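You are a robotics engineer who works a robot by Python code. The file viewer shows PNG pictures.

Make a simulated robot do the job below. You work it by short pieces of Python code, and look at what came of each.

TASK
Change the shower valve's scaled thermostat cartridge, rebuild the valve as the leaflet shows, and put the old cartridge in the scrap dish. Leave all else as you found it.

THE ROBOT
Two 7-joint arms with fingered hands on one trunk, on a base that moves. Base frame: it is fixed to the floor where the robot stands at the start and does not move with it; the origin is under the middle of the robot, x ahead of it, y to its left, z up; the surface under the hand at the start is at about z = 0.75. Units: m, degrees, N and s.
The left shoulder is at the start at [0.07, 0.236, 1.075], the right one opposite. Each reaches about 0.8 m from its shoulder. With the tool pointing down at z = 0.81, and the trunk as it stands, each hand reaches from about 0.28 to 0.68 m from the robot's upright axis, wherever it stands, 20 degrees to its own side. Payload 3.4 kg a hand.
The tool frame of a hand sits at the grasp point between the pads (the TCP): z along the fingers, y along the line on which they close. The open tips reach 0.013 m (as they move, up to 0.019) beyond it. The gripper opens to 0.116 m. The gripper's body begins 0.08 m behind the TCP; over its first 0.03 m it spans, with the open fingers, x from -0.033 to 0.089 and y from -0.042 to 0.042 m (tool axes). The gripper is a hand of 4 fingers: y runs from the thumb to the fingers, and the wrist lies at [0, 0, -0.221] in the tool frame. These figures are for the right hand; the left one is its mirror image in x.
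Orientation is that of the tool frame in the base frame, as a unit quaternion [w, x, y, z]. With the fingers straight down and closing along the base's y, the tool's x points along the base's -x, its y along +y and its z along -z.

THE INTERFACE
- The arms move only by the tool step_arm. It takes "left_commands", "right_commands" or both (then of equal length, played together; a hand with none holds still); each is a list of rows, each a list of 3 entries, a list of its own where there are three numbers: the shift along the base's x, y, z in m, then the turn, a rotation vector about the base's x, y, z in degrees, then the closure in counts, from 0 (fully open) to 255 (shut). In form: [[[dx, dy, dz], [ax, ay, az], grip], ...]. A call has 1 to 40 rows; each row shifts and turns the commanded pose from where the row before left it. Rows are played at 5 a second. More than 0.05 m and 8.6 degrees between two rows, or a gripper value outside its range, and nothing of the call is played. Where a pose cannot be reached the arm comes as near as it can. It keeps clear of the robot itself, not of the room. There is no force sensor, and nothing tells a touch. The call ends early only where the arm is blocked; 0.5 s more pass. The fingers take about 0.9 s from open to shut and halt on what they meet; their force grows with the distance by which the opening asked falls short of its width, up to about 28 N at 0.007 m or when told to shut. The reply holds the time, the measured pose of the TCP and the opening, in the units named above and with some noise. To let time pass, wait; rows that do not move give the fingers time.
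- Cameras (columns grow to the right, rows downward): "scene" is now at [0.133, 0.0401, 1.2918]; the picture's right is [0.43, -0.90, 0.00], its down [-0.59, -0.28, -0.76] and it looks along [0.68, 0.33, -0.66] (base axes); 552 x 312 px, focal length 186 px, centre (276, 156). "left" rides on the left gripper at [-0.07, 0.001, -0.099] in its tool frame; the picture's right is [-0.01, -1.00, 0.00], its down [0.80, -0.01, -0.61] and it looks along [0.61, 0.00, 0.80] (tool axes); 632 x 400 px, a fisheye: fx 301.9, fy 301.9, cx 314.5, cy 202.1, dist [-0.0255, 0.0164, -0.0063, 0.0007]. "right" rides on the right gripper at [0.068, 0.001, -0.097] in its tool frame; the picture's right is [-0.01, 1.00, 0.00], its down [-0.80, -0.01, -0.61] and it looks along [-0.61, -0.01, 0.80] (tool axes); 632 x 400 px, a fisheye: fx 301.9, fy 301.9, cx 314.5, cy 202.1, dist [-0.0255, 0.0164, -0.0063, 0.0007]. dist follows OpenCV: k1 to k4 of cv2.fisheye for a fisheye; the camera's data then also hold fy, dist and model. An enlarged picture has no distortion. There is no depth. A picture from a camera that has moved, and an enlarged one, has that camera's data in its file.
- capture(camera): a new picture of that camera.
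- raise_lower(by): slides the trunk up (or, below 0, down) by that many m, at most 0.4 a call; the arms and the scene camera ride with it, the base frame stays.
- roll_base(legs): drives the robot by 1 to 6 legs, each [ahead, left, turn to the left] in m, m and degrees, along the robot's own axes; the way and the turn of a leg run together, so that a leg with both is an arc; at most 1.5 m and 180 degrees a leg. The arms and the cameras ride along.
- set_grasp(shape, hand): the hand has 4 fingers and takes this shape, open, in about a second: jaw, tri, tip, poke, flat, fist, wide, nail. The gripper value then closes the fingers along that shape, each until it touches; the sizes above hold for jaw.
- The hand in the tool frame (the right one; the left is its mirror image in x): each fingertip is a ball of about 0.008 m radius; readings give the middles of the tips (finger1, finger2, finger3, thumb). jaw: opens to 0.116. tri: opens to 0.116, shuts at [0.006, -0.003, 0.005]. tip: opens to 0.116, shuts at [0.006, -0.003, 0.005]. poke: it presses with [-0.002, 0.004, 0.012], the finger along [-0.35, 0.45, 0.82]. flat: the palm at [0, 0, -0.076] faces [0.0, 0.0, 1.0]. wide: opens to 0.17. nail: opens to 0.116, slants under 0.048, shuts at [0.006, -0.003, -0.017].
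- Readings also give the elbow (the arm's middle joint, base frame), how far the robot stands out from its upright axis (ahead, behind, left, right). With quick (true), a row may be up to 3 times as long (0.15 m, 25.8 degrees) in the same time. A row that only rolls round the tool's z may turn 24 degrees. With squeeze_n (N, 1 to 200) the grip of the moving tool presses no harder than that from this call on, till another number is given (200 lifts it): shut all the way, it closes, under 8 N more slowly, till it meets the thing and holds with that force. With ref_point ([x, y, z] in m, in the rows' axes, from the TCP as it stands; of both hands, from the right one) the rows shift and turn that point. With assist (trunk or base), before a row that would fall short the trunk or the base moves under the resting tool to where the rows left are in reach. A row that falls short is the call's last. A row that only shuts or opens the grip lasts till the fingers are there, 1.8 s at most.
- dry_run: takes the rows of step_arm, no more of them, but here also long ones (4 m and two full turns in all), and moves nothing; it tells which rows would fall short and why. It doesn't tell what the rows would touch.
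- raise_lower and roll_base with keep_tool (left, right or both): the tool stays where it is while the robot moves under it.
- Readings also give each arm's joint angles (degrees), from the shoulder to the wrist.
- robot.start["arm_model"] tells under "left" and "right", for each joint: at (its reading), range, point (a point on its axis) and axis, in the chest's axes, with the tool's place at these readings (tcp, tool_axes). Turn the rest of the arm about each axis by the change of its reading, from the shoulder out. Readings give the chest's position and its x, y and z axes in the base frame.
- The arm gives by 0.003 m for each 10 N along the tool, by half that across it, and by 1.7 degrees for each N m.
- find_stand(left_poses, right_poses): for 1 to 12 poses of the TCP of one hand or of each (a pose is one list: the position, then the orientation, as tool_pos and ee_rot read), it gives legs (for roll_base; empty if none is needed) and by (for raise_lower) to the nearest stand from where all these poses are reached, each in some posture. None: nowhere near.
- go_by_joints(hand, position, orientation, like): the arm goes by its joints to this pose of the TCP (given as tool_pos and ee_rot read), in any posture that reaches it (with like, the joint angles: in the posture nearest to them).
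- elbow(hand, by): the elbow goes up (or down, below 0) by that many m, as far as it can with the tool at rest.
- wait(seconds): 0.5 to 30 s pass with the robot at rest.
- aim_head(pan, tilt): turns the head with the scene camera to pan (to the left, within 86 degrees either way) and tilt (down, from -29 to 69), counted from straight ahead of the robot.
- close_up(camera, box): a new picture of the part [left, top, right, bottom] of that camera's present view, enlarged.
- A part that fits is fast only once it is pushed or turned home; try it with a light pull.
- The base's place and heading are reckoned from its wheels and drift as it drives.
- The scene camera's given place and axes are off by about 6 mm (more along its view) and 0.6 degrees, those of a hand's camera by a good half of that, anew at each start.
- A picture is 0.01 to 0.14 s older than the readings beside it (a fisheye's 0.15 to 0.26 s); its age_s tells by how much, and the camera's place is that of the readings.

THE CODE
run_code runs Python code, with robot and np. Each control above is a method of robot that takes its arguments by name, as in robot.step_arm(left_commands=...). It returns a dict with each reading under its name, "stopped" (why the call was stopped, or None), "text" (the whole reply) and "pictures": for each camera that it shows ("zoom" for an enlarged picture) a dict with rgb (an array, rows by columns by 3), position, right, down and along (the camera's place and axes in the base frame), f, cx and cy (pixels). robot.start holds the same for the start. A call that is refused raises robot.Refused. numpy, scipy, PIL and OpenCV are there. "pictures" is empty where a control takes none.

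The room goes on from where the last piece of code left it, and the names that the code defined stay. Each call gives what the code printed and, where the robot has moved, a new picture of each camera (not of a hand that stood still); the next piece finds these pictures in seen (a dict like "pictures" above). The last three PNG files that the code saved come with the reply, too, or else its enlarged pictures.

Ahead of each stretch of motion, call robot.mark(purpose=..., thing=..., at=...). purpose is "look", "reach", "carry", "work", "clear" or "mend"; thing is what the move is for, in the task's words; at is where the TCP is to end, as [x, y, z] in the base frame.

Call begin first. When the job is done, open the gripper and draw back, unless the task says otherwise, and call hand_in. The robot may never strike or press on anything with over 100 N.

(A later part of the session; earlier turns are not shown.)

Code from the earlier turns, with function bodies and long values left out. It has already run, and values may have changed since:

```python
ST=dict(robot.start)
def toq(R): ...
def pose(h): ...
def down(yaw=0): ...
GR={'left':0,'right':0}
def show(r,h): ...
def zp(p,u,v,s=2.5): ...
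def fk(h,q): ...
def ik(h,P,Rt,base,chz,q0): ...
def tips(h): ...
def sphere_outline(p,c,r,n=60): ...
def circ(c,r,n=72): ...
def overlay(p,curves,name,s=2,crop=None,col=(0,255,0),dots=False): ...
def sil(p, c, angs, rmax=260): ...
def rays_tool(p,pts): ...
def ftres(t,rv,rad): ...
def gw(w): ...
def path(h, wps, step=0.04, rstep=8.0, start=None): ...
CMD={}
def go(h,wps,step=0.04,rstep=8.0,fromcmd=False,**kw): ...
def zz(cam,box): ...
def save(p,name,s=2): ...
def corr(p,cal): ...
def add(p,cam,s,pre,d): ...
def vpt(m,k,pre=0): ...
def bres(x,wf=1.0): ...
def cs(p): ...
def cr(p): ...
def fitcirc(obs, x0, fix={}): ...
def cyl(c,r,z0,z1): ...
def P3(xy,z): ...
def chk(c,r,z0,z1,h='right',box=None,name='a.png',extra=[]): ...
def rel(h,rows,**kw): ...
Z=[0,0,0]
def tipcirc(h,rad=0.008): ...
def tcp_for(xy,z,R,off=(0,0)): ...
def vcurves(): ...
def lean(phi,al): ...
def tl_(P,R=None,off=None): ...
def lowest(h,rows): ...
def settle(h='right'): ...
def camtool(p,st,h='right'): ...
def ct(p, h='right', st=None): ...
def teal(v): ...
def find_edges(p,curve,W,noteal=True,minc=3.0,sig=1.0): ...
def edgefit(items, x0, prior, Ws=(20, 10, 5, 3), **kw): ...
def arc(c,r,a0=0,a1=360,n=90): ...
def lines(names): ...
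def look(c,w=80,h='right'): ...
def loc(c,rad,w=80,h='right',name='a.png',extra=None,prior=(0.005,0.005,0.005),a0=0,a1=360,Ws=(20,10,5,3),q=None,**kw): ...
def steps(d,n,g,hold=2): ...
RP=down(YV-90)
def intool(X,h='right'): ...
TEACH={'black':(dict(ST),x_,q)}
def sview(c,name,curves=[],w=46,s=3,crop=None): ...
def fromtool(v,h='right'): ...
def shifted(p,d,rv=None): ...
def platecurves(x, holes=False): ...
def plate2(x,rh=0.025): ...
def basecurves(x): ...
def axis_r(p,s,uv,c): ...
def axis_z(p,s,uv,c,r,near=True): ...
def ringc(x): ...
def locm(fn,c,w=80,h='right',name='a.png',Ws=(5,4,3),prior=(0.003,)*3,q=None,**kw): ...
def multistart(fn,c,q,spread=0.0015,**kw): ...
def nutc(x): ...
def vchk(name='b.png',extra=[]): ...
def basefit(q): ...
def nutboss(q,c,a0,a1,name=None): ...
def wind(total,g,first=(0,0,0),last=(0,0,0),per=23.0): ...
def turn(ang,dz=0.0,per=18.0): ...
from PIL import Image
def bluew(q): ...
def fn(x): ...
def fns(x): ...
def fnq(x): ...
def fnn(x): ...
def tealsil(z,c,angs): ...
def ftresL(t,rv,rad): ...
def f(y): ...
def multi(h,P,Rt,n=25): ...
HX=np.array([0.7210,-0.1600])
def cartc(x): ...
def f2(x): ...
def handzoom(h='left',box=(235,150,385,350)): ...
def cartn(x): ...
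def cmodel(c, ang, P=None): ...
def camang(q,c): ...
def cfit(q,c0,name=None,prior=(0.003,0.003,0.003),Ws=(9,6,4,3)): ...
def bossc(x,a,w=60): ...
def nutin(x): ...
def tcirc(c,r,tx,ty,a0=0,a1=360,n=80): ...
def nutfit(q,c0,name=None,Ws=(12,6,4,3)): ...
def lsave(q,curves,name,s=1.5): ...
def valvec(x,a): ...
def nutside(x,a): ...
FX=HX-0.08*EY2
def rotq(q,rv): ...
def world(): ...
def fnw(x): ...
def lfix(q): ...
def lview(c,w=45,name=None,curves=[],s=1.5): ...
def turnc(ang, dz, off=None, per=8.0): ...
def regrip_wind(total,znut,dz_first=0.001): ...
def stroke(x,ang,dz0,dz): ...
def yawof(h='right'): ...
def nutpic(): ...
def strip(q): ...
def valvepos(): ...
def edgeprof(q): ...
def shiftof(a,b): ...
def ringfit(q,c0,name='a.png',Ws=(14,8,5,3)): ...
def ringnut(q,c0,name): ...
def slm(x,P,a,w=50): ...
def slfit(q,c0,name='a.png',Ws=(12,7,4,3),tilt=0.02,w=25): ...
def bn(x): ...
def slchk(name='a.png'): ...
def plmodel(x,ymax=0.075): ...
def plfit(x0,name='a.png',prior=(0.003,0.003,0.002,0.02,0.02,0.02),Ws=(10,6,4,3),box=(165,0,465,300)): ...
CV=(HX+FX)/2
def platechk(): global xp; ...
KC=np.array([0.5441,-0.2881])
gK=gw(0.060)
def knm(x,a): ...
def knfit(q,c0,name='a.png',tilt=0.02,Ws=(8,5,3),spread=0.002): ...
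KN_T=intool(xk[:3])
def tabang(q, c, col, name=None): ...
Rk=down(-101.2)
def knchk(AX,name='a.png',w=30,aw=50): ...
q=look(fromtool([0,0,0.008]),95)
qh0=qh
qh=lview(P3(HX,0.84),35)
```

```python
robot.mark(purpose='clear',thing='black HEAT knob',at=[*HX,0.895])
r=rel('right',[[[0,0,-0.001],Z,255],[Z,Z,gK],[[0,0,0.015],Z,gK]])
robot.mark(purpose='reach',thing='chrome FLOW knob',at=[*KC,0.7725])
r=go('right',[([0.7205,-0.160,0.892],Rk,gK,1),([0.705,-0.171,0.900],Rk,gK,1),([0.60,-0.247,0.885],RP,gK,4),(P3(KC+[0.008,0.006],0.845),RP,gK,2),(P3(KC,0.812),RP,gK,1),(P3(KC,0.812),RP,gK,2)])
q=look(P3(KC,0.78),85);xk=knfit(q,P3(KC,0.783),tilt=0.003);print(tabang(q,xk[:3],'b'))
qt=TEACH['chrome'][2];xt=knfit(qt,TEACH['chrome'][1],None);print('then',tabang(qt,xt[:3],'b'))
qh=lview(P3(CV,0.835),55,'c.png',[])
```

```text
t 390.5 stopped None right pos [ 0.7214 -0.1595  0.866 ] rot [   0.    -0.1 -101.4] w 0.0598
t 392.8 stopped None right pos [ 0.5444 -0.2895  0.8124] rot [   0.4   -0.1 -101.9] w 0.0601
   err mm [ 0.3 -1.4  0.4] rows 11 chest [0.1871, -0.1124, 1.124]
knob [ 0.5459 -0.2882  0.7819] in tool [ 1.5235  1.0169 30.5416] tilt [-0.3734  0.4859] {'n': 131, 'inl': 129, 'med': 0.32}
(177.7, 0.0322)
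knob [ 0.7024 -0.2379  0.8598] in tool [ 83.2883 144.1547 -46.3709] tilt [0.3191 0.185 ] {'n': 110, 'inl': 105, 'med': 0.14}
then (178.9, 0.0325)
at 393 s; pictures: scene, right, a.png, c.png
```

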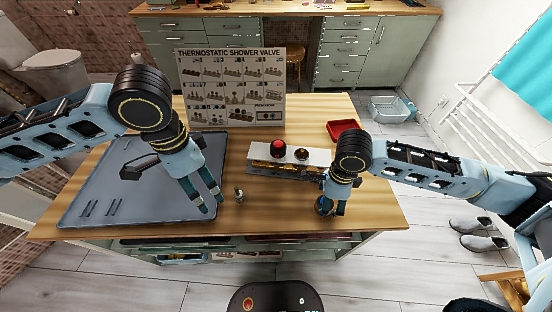

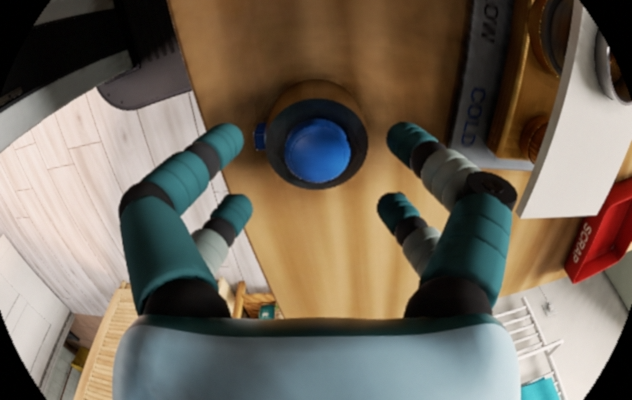

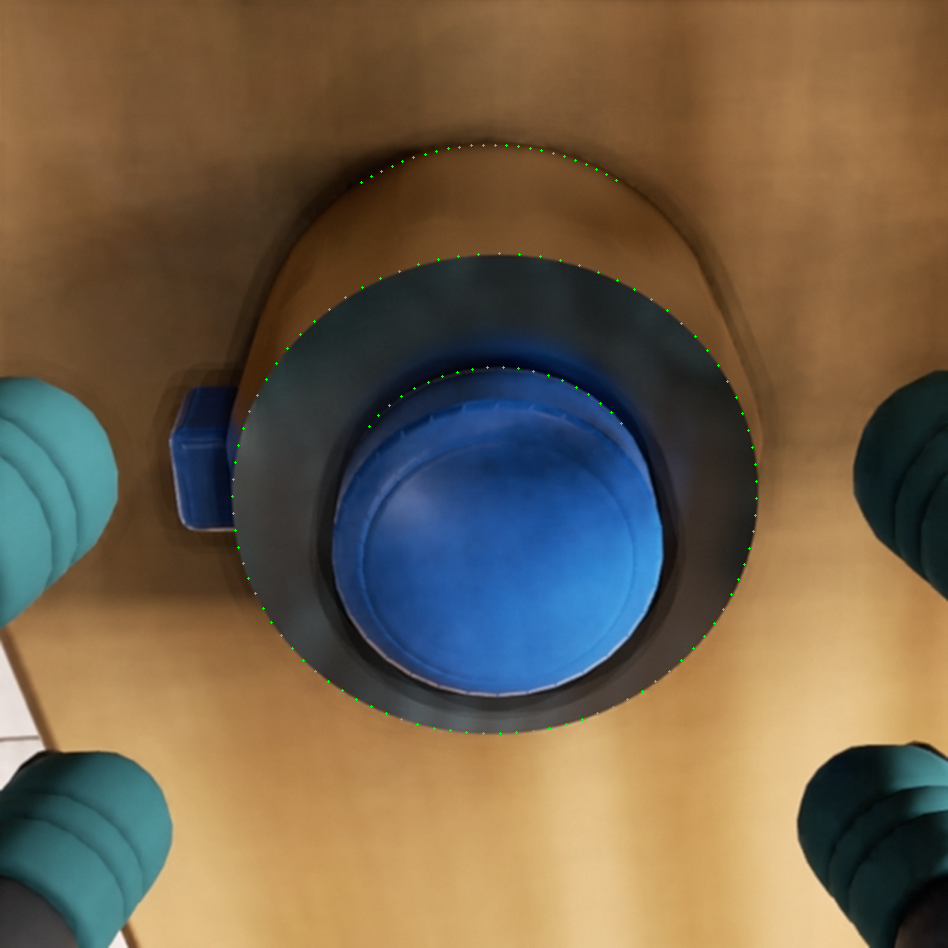

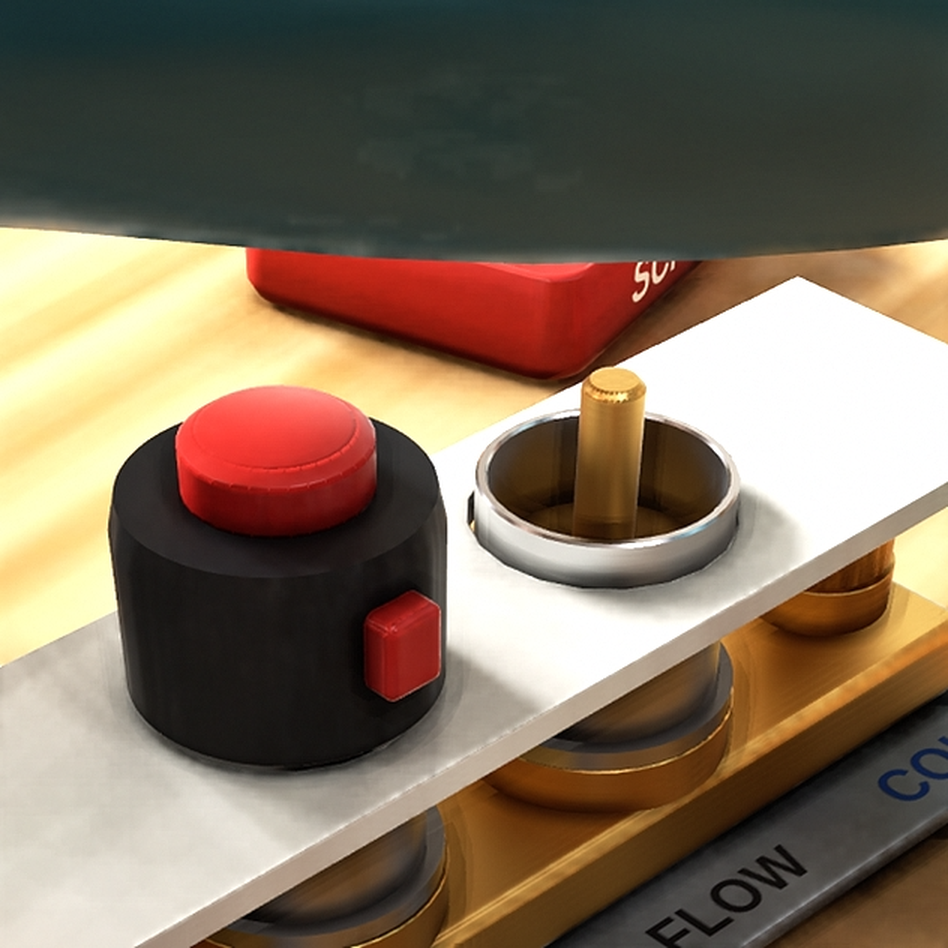

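```python
tgt=np.array([xk[0],xk[1],0.7712])
r=go('right',[(tgt+[0,0,0.02],RP,gK,1),(tgt+[0,0,0.005],RP,gK,1),(tgt,RP,gK,1),(tgt,RP,gw(0.05),1),(tgt,RP,255,1),(tgt,RP,255,1)],squeeze_n=10)
print(ST['right_fingertips'])
q=look(fromtool([0,0,-0.005]),85);xk=knfit(q,fromtool([-0.0005,0,-0.011]),None);KN_T=intool(xk[:3]);ta=tabang(q,xk[:3],'b');print('now',ta,yawof())
assert np.linalg.norm(KN_T[:2])<0.003 and abs(ta[0]-178.4)<4
Rk=down(yawof()+178.4-ta[0]);T=FX-Rk.apply([KN_T[0],KN_T[1],0])[:2]
robot.mark(purpose='carry',thing='chrome FLOW knob',at=[*T,0.846])
p=pose('right')[0]
r=go('right',[([p[0],p[1],0.785],RP,255,1),([p[0]+0.005,p[1]+0.001,0.825],RP,255,1),([p[0]+0.025,p[1]+0.008,0.865],RP,255,1),([p[0]+0.06,p[1]+0.018,0.888],Rk,255,1),(P3(T-[0.015,0.005],0.892),Rk,255,3),(P3(T,0.886),Rk,255,1),(P3(T,0.876),Rk,255,2),(P3(T,0.876),Rk,255,2)])
xk,xa=knchk(FX,aw=40)
qh=lview(P3(FX,0.845),35,'c.png',[np.linspace(P3(FX,0.83),P3(FX,0.90),30)])
```

```text
t 395.1 stopped None right pos [ 0.5454 -0.2894  0.7713] rot [  -0.5   -0.1 -102.3] w 0.0404
   err mm [-0.5 -1.2  0.1] rows 6 chest [0.1862, -0.1123, 1.1255]
[[0.019, 0.0272, 0.0049], [-0.0187, 0.0272, 0.0039], [-0.0184, -0.0272, 0.004], [0.0194, -0.0288, 0.0041]]
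knob [ 0.5456 -0.2892  0.7833] in tool [  0.174    0.1273 -12.0186] tilt [-0.1359  0.5357] {'n': 115, 'inl': 103, 'med': 0.42}
now (178.9, 0.0323) -102.33960854126839
t 397.7 stopped None right pos [ 0.7038 -0.2366  0.8749] rot [   0.3    0.1 -102.3] w 0.0399
   err mm [ 0.4  1.6 -1.1] rows 12 chest [0.1861, -0.1124, 1.1262]
knob [ 0.7041 -0.2361  0.8879] in tool [  0.5654   0.191  -12.9639] tilt [0.9723 0.1143] {'n': 117, 'inl': 108, 'med': 0.26}
sleeve [ 0.7033 -0.2385  0.8306] {'n': 73, 'inl': 50, 'med': 0.42} knob bottom - sleeve [ 0.7253  2.9468 23.2944]
at 398 s; pictures: scene, right, a.png, b.png, c.png
```

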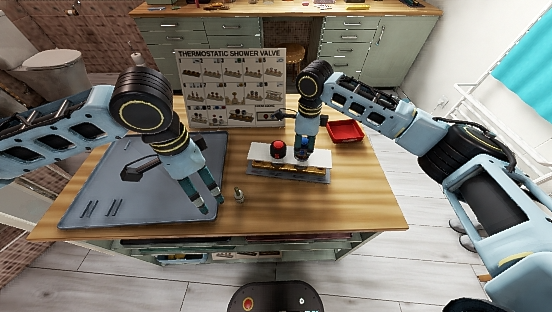

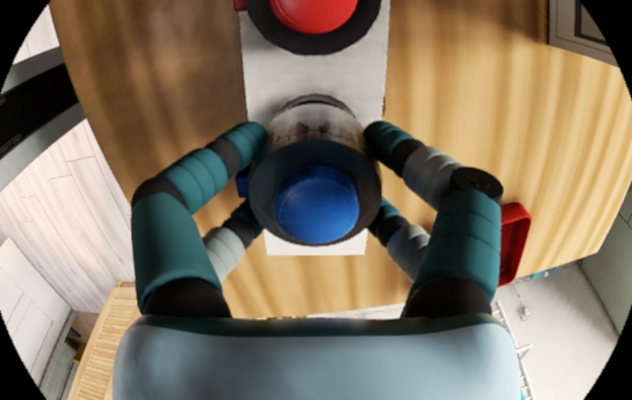

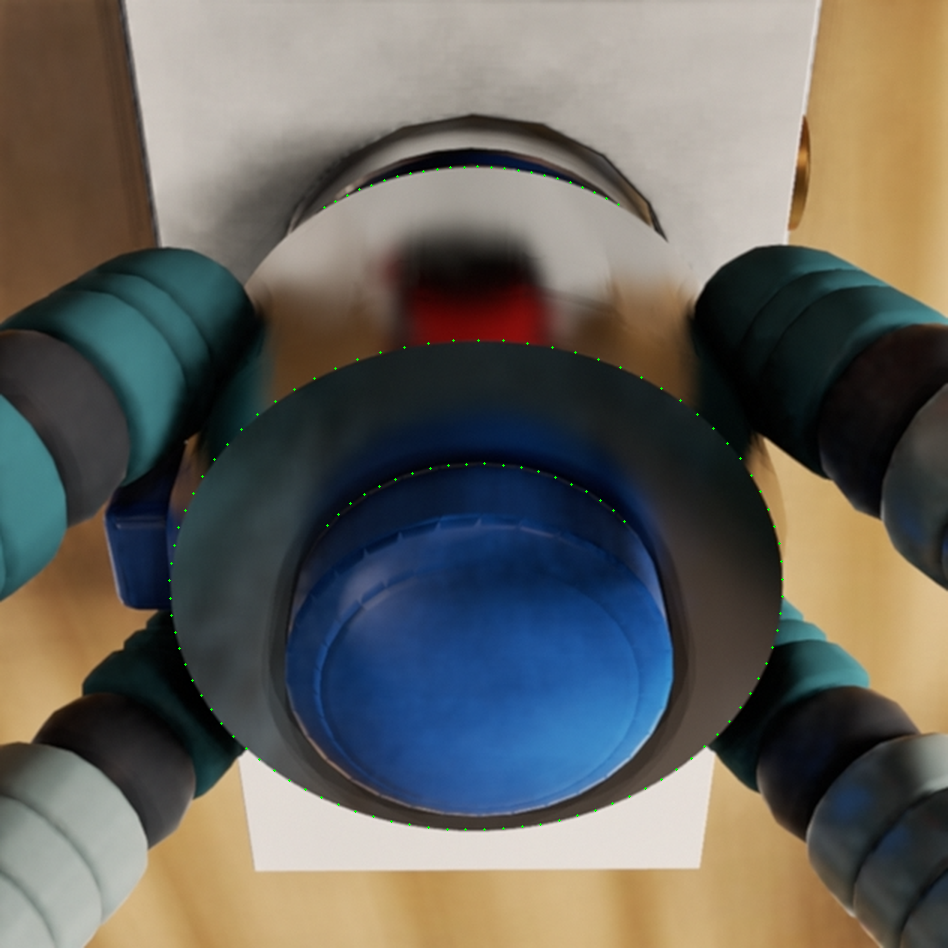

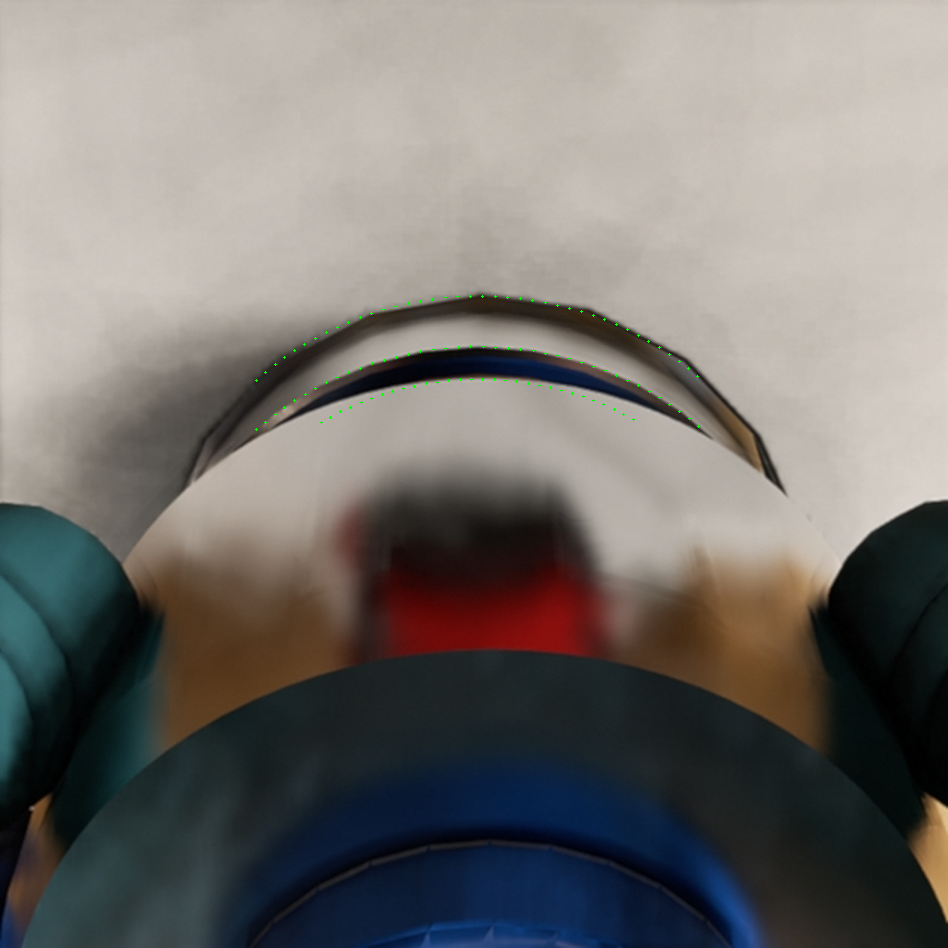

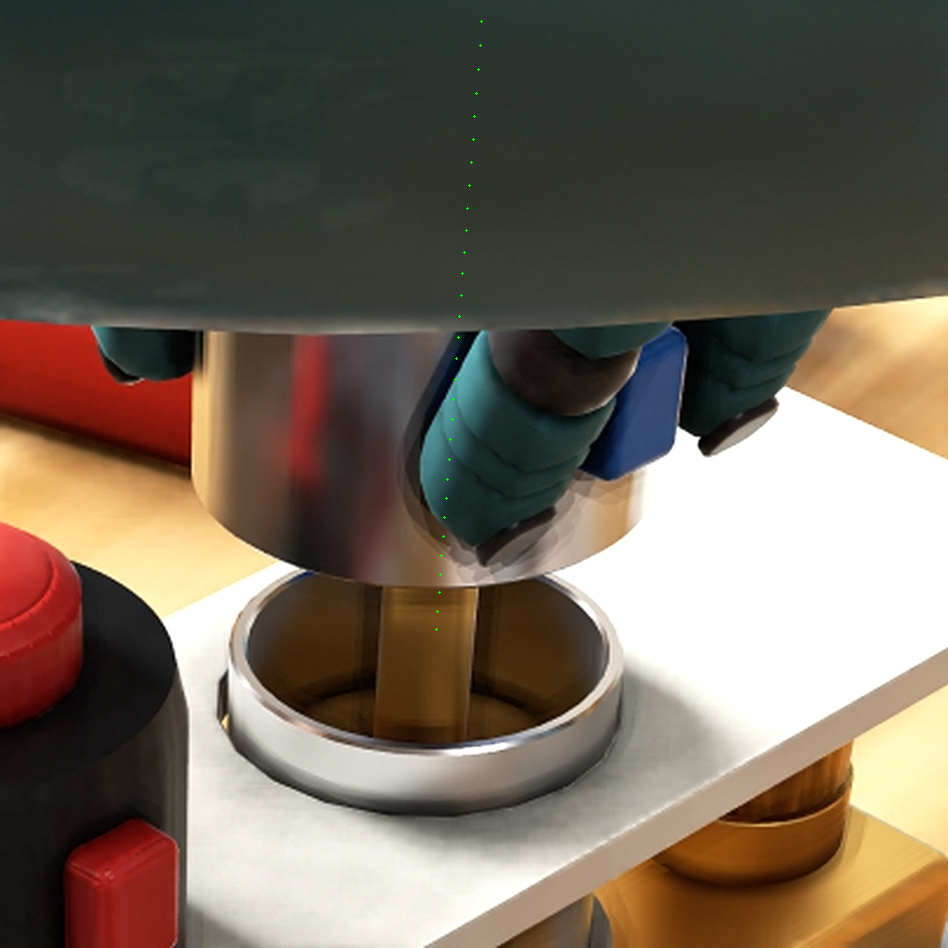

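```python
KN_T=intool(xk[:3])
r=rel('right',[[[-0.0005,-0.0021,-0.002],Z,255],[[0,0,-0.002],Z,255],[Z,Z,255],[Z,Z,255]])
xk,xa=knchk(FX,aw=40)
qh=lview(P3(FX,0.845),35,'c.png',[np.linspace(P3(FX,0.83),P3(FX,0.90),30)])
```

```text
t 398.5 stopped None right pos [ 0.7041 -0.2382  0.8708] rot [   0.3    0.1 -102.5] w 0.0399
knob [ 0.7044 -0.2377  0.8838] in tool [  0.5762   0.1799 -12.9669] tilt [0.9577 0.121 ] {'n': 113, 'inl': 106, 'med': 0.21}
sleeve [ 0.7036 -0.2377  0.8305] {'n': 86, 'inl': 60, 'med': 0.34} knob bottom - sleeve [ 0.7454  0.513  19.2701]
at 399 s; pictures: scene, right, a.png, b.png, c.png
```

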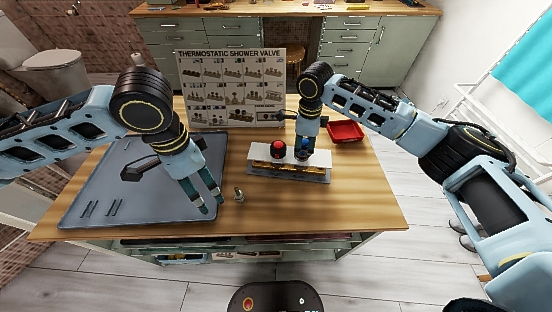

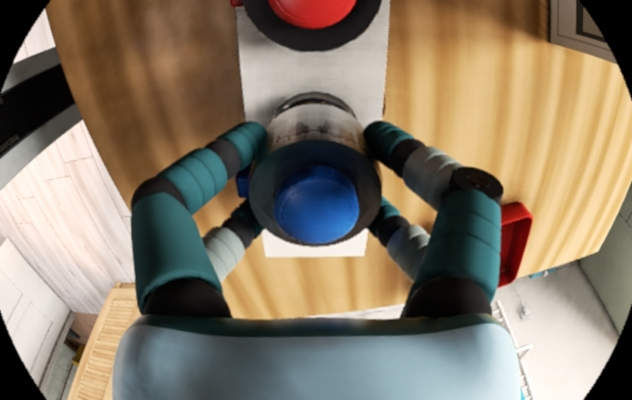

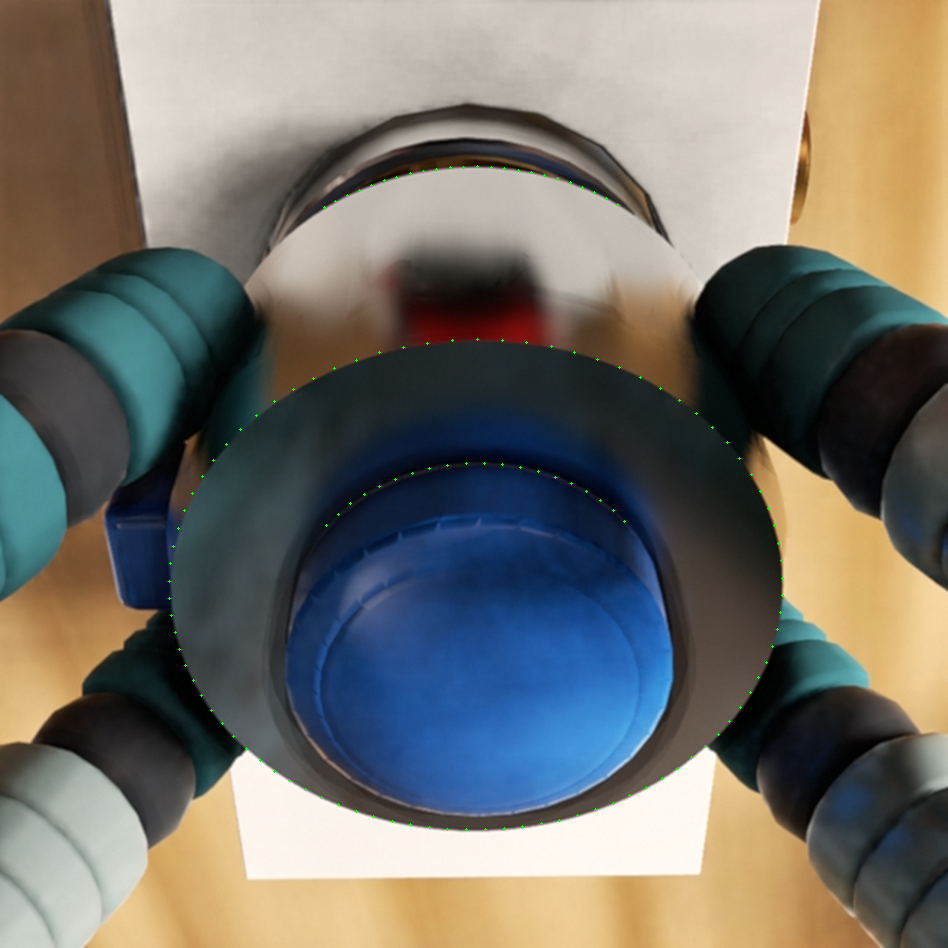

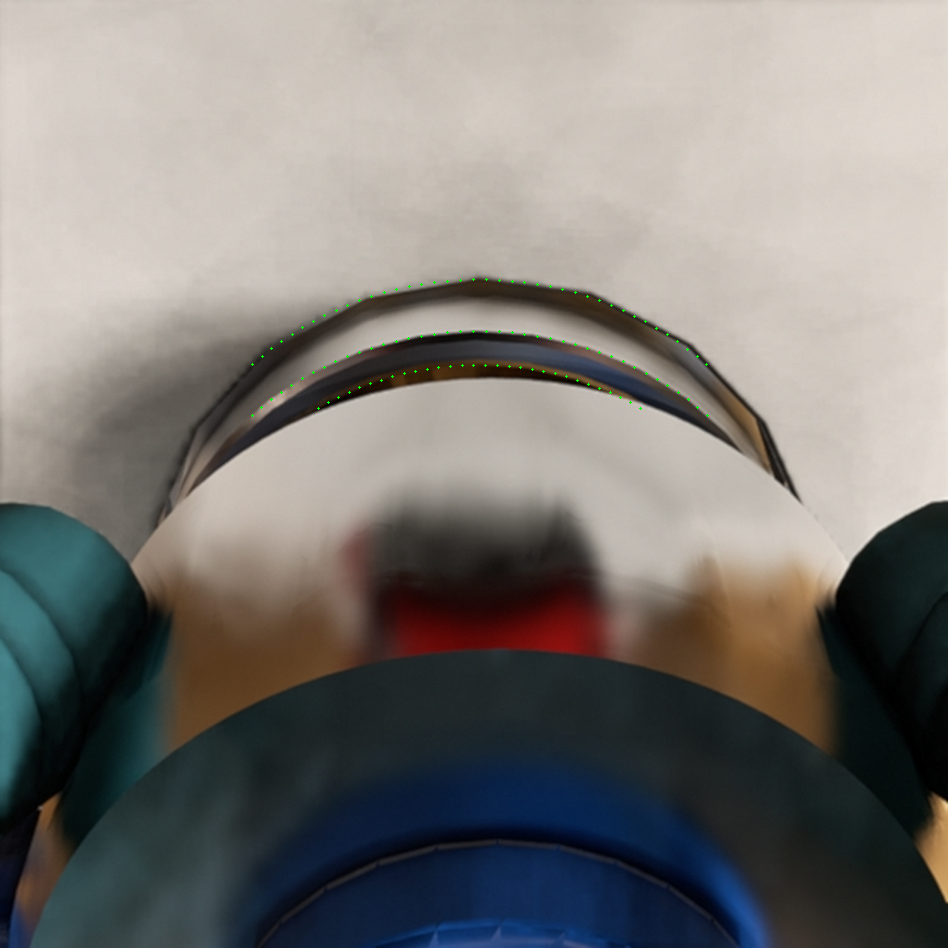

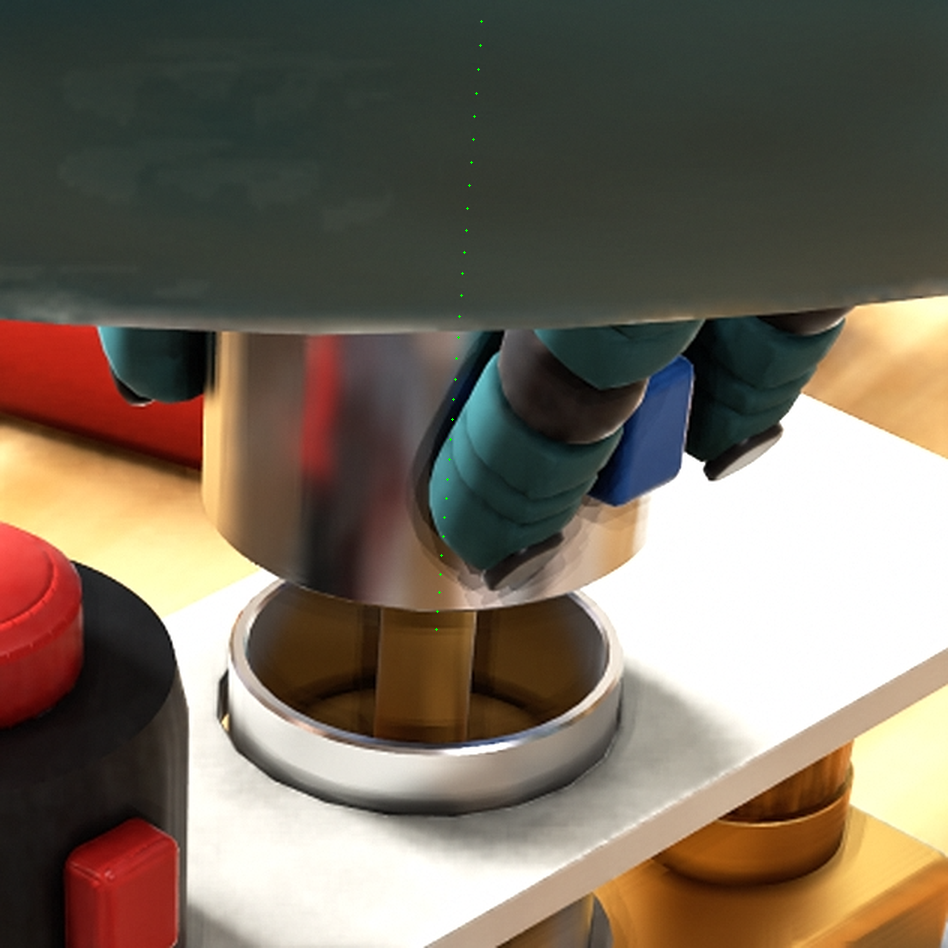

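```python
print(pose('right'), pose('left'))
print(ST.keys() if hasattr(ST,'keys') else ST)
```

```text
(array([ 0.7041, -0.2382,  0.8708]), Rotation.from_matrix(array([[ 0.2165,  0.9763,  0.0019],
                            [ 0.9763, -0.2165,  0.0041],
                            [ 0.0044,  0.0009, -1.    ]]))) (array([0.5506, 0.039 , 0.945 ]), Rotation.from_matrix(array([[ 0.5621, -0.827 ,  0.0099],
                            [-0.827 , -0.5622,  0.0016],
                            [ 0.0043, -0.009 , -1.    ]])))
dict_keys(['stopped', 'text', 'clock', 'left_tool_pos', 'left_ee_rot', 'left_gripper_width', 'left_shape', 'left_fingertips', 'left_joint angles', 'left_elbow', 'right_tool_pos', 'right_ee_rot', 'right_gripper_width', 'right_shape', 'right_fingertips', 'right_joint angles', 'right_elbow', 'trunk travel left (down, up)', 'robot x, y, heading', 'stands out', 'chest position', 'chest axes', 'head pan, tilt', 'pictures', 'arm_model', "right joints allow a turn about the tool's z of", "left joints allow a turn about the tool's z of"])
at 399 s; pictures: none, as the robot has not moved
```

```python
print(CMD['right'][0], GR, gK, KN_T)
robot.mark(purpose='carry',thing='chrome FLOW knob',at=[0.7033,-0.2387,0.847])
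g=GR['right']
rows=[[[-0.0008,-0.0005,0],[0,0,0],g]]+[[[0,0,-0.003],[0,0,0],g]]*2+[[[0,0,-0.005],[0,0,0],g]]*2+[[[0,0,0],[0,0,0],g]]*2
r=rel('right',rows,squeeze_n=10)
q=look(fromtool([0,0,0.008]),95);xk=knfit(q,fromtool(KN_T),'a.png')
lview(P3(FX,0.84),45,'b.png')
```

```text
[ 0.7034 -0.2382  0.876 ] {'left': 0, 'right': 255} 123.10344827586209 [ 0.0006  0.0002 -0.013 ]
t 400.1 stopped None right pos [ 0.7022 -0.2383  0.8561] rot [   0.3    0.1 -102.5] w 0.0359
knob [ 0.7021 -0.2377  0.869 ] in tool [  0.6505  -0.2359 -12.8714] tilt [ 0.7336 -0.7045] {'n': 110, 'inl': 108, 'med': 0.23}
at 400 s; pictures: scene, right, a.png, b.png
```

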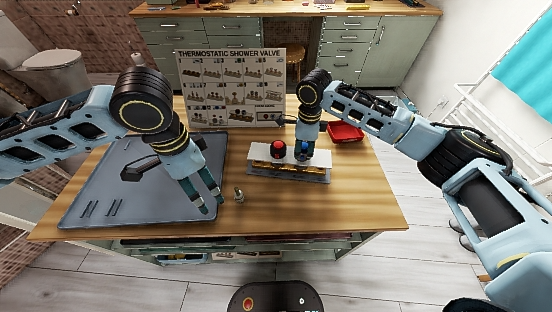

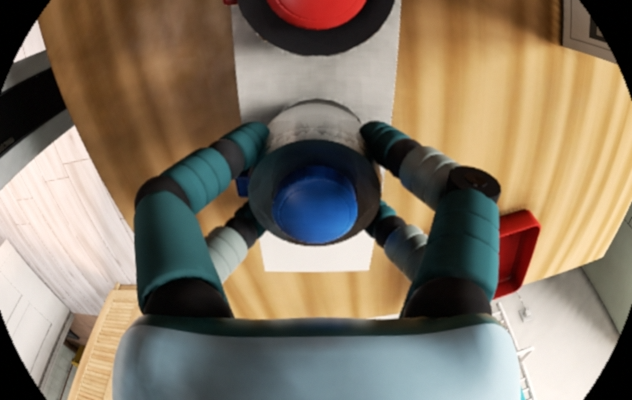

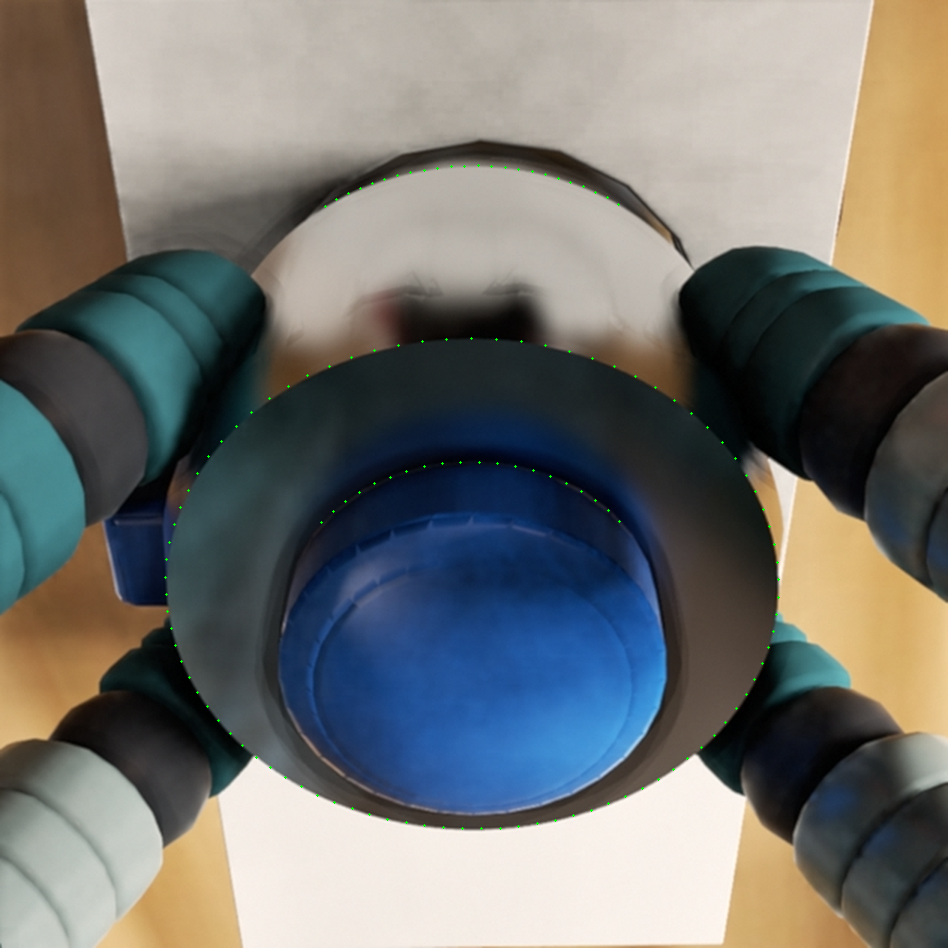

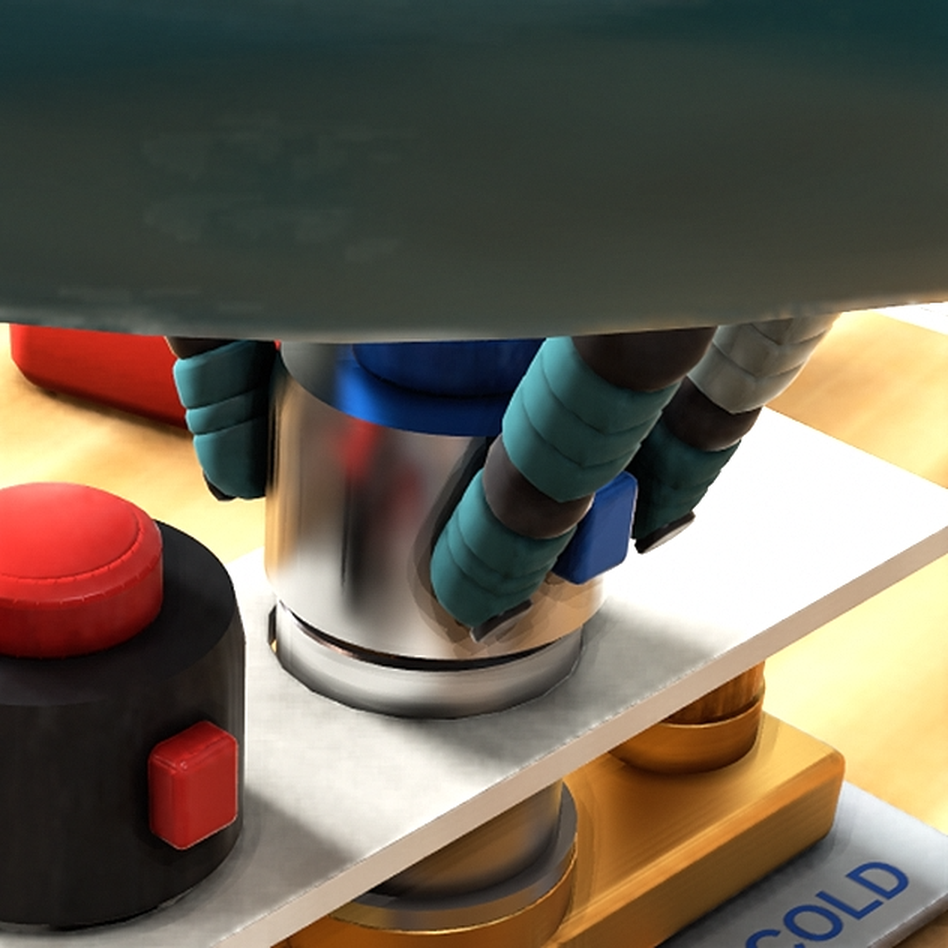

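```python
rows=[[[0.001,-0.0002,-0.001],[0,0,0],g]]+[[[0,0,-0.003],[0,0,0],g]]*3+[[[0,0,0],[0,0,0],g]]*2
r=rel('right',rows,squeeze_n=10)
q=look(fromtool([0,0,0.008]),95);xk=knfit(q,fromtool(KN_T),'a.png')
lview(P3(FX,0.84),45,'b.png')
```

```text
t 401.4 stopped None right pos [ 0.7033 -0.2405  0.8465] rot [   0.3    0.1 -102.5] w 0.034
knob [ 0.7026 -0.2399  0.8594] in tool [  0.544   -0.7637 -12.9127] tilt [ 0.9151 -1.2033] {'n': 107, 'inl': 104, 'med': 0.24}
at 401 s; pictures: scene, right, a.png, b.png
```

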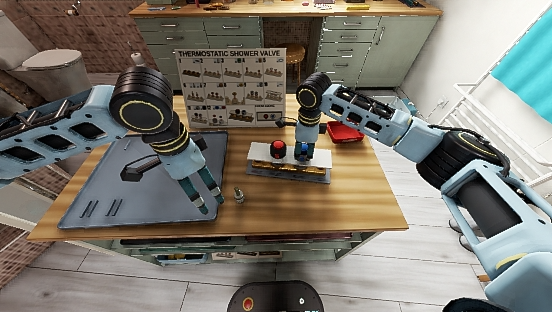

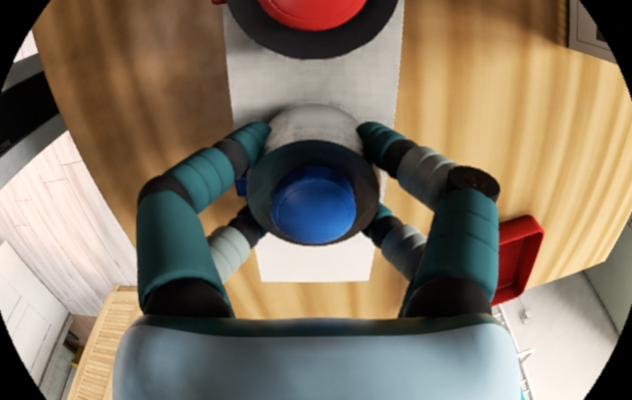

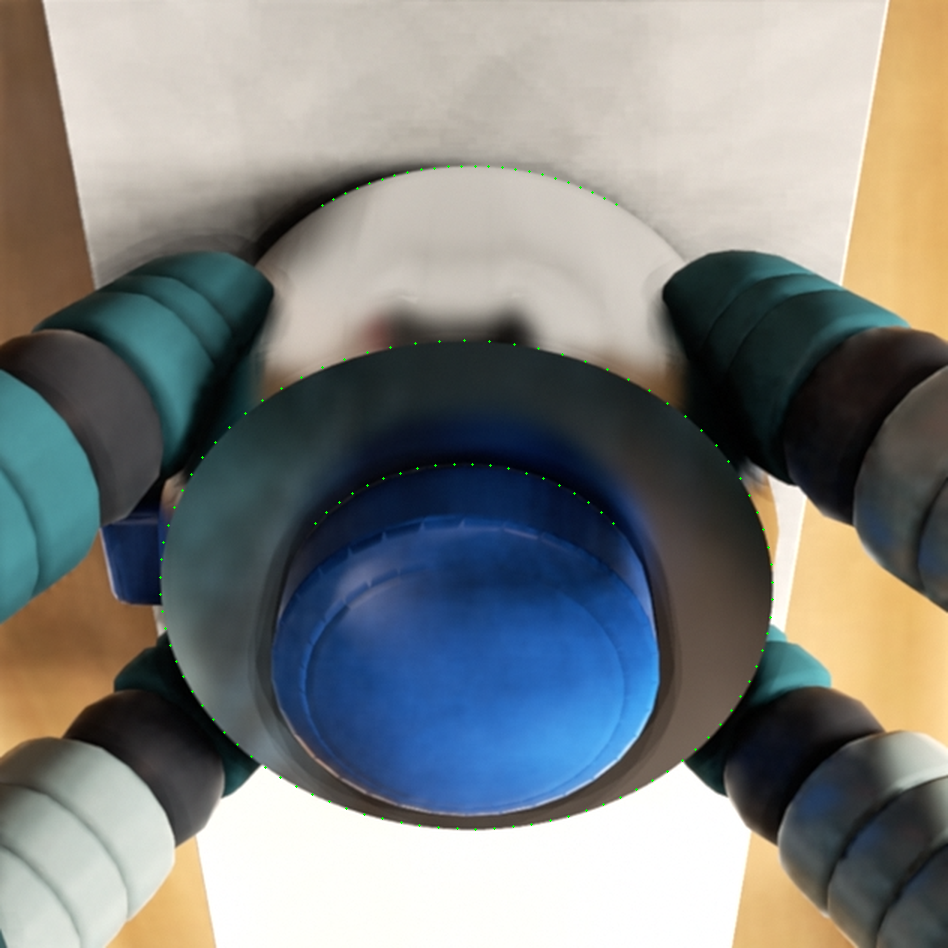

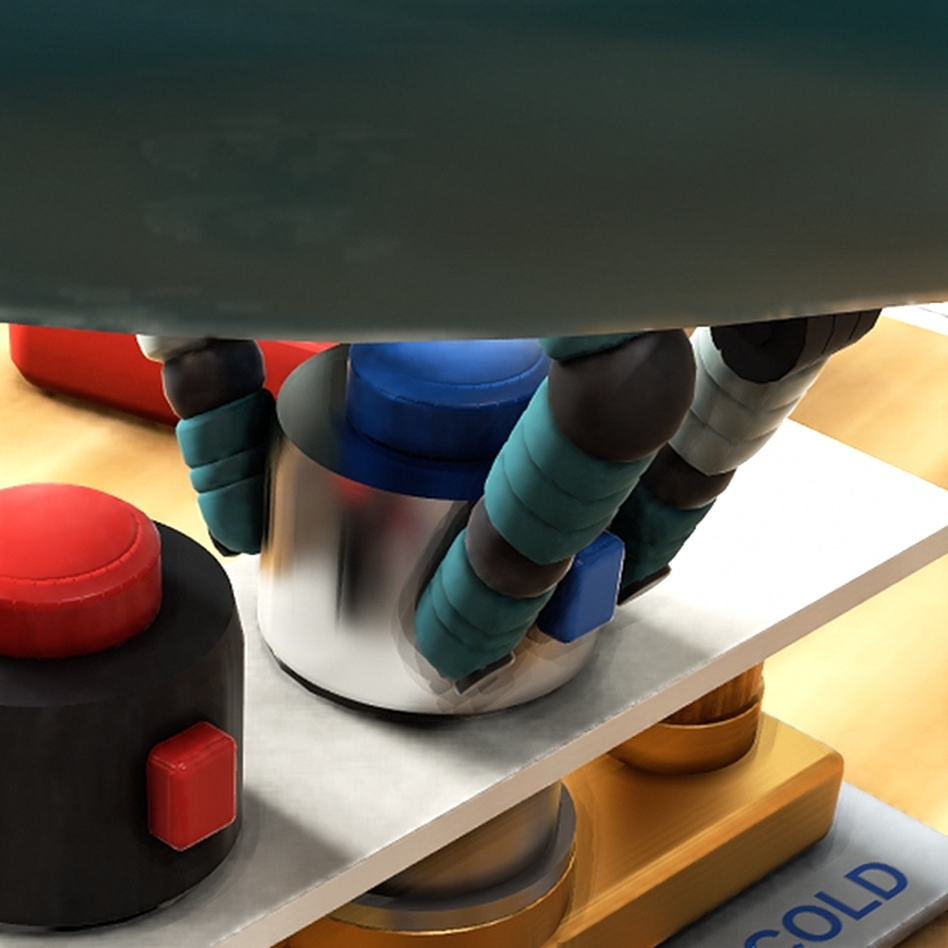

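```python
robot.mark(purpose='work',thing='chrome FLOW knob',at=[0.7033,-0.2390,0.845])
rows=[[[0,0.0008,-0.002],[0,0,0],g]]+[[[0,0,-0.0025],[0,0,0],g]]*2+[[[0,0,0],[0,0,0],g]]*2
r=rel('right',rows,squeeze_n=15)
q=look(fromtool([0,0,0.008]),95);xk=knfit(q,fromtool(KN_T),'a.png')
lview(P3(FX,0.84),45,'b.png')
```

```text
t 402.5 stopped None right pos [ 0.7038 -0.2387  0.8438] rot [   0.3    0.  -102.3] w 0.0355
knob [ 0.7043 -0.2381  0.858 ] in tool [  0.73     0.3757 -14.1606] tilt [0.3667 0.308 ] {'n': 101, 'inl': 99, 'med': 0.26}
at 403 s; pictures: scene, a.png, b.png
```

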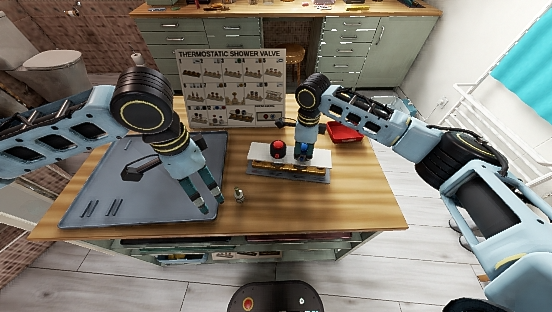

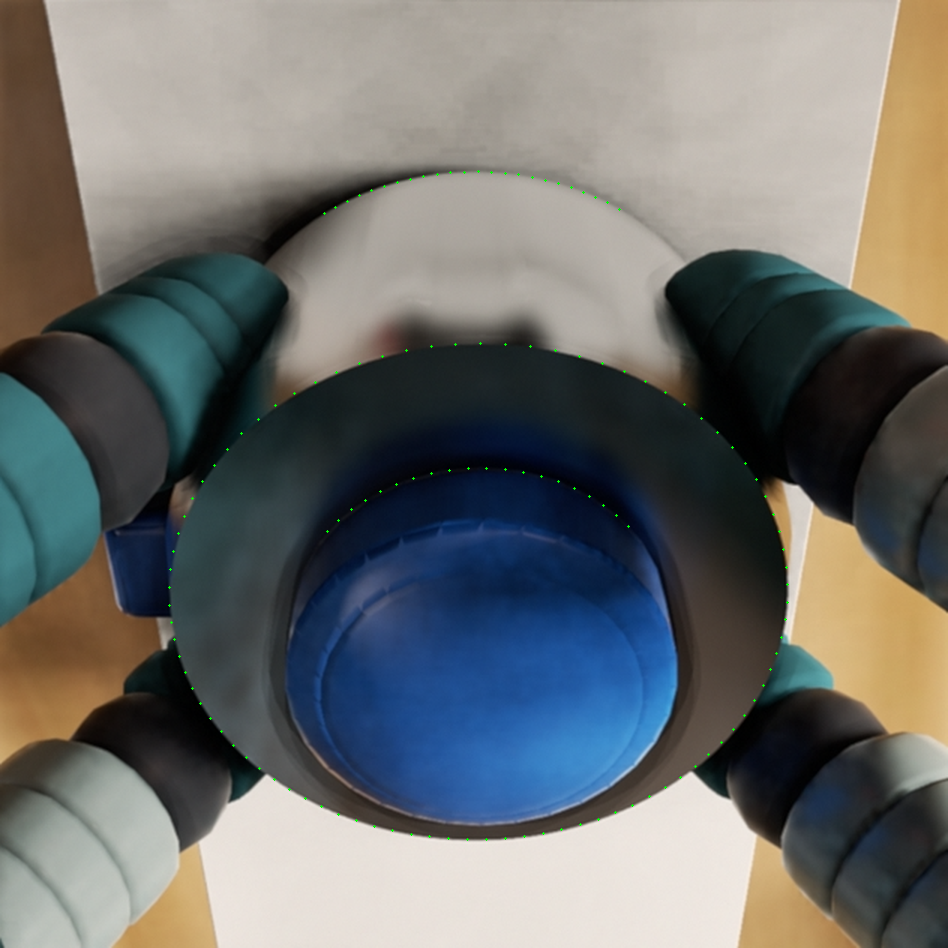

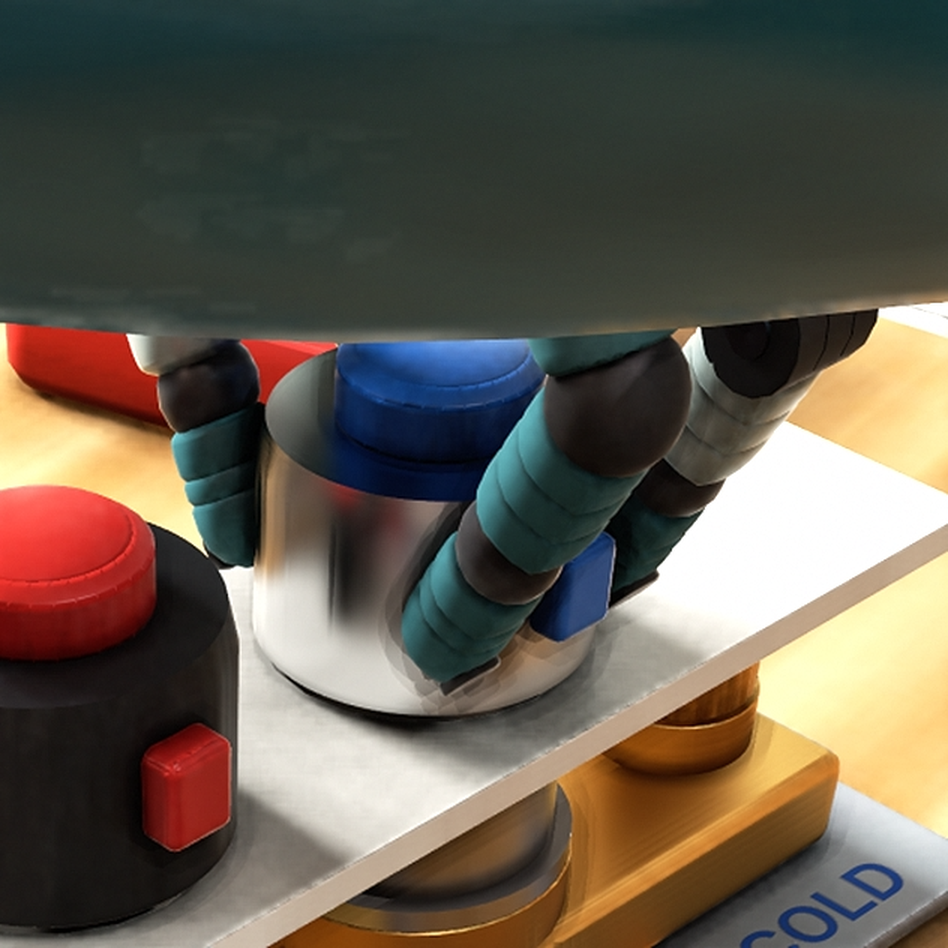

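```python
rows=[[[0,0,0.0035],[0,0,0],g]]*2+[[[0,0,0],[0,0,0],g]]*2
r=rel('right',rows,squeeze_n=12)
q=look(fromtool([0,0,0.008]),95);xk=knfit(q,fromtool(KN_T),'a.png')
lview(P3(FX,0.84),45,'b.png')
```

```text
t 403.7 stopped None right pos [ 0.7032 -0.2386  0.846 ] rot [   0.1    0.1 -102.5] w 0.0349
knob [ 0.7034 -0.2379  0.8595] in tool [  0.7856   0.0826 -13.5107] tilt [0.3762 0.3067] {'n': 100, 'inl': 97, 'med': 0.23}
at 404 s; pictures: scene, a.png, b.png
```

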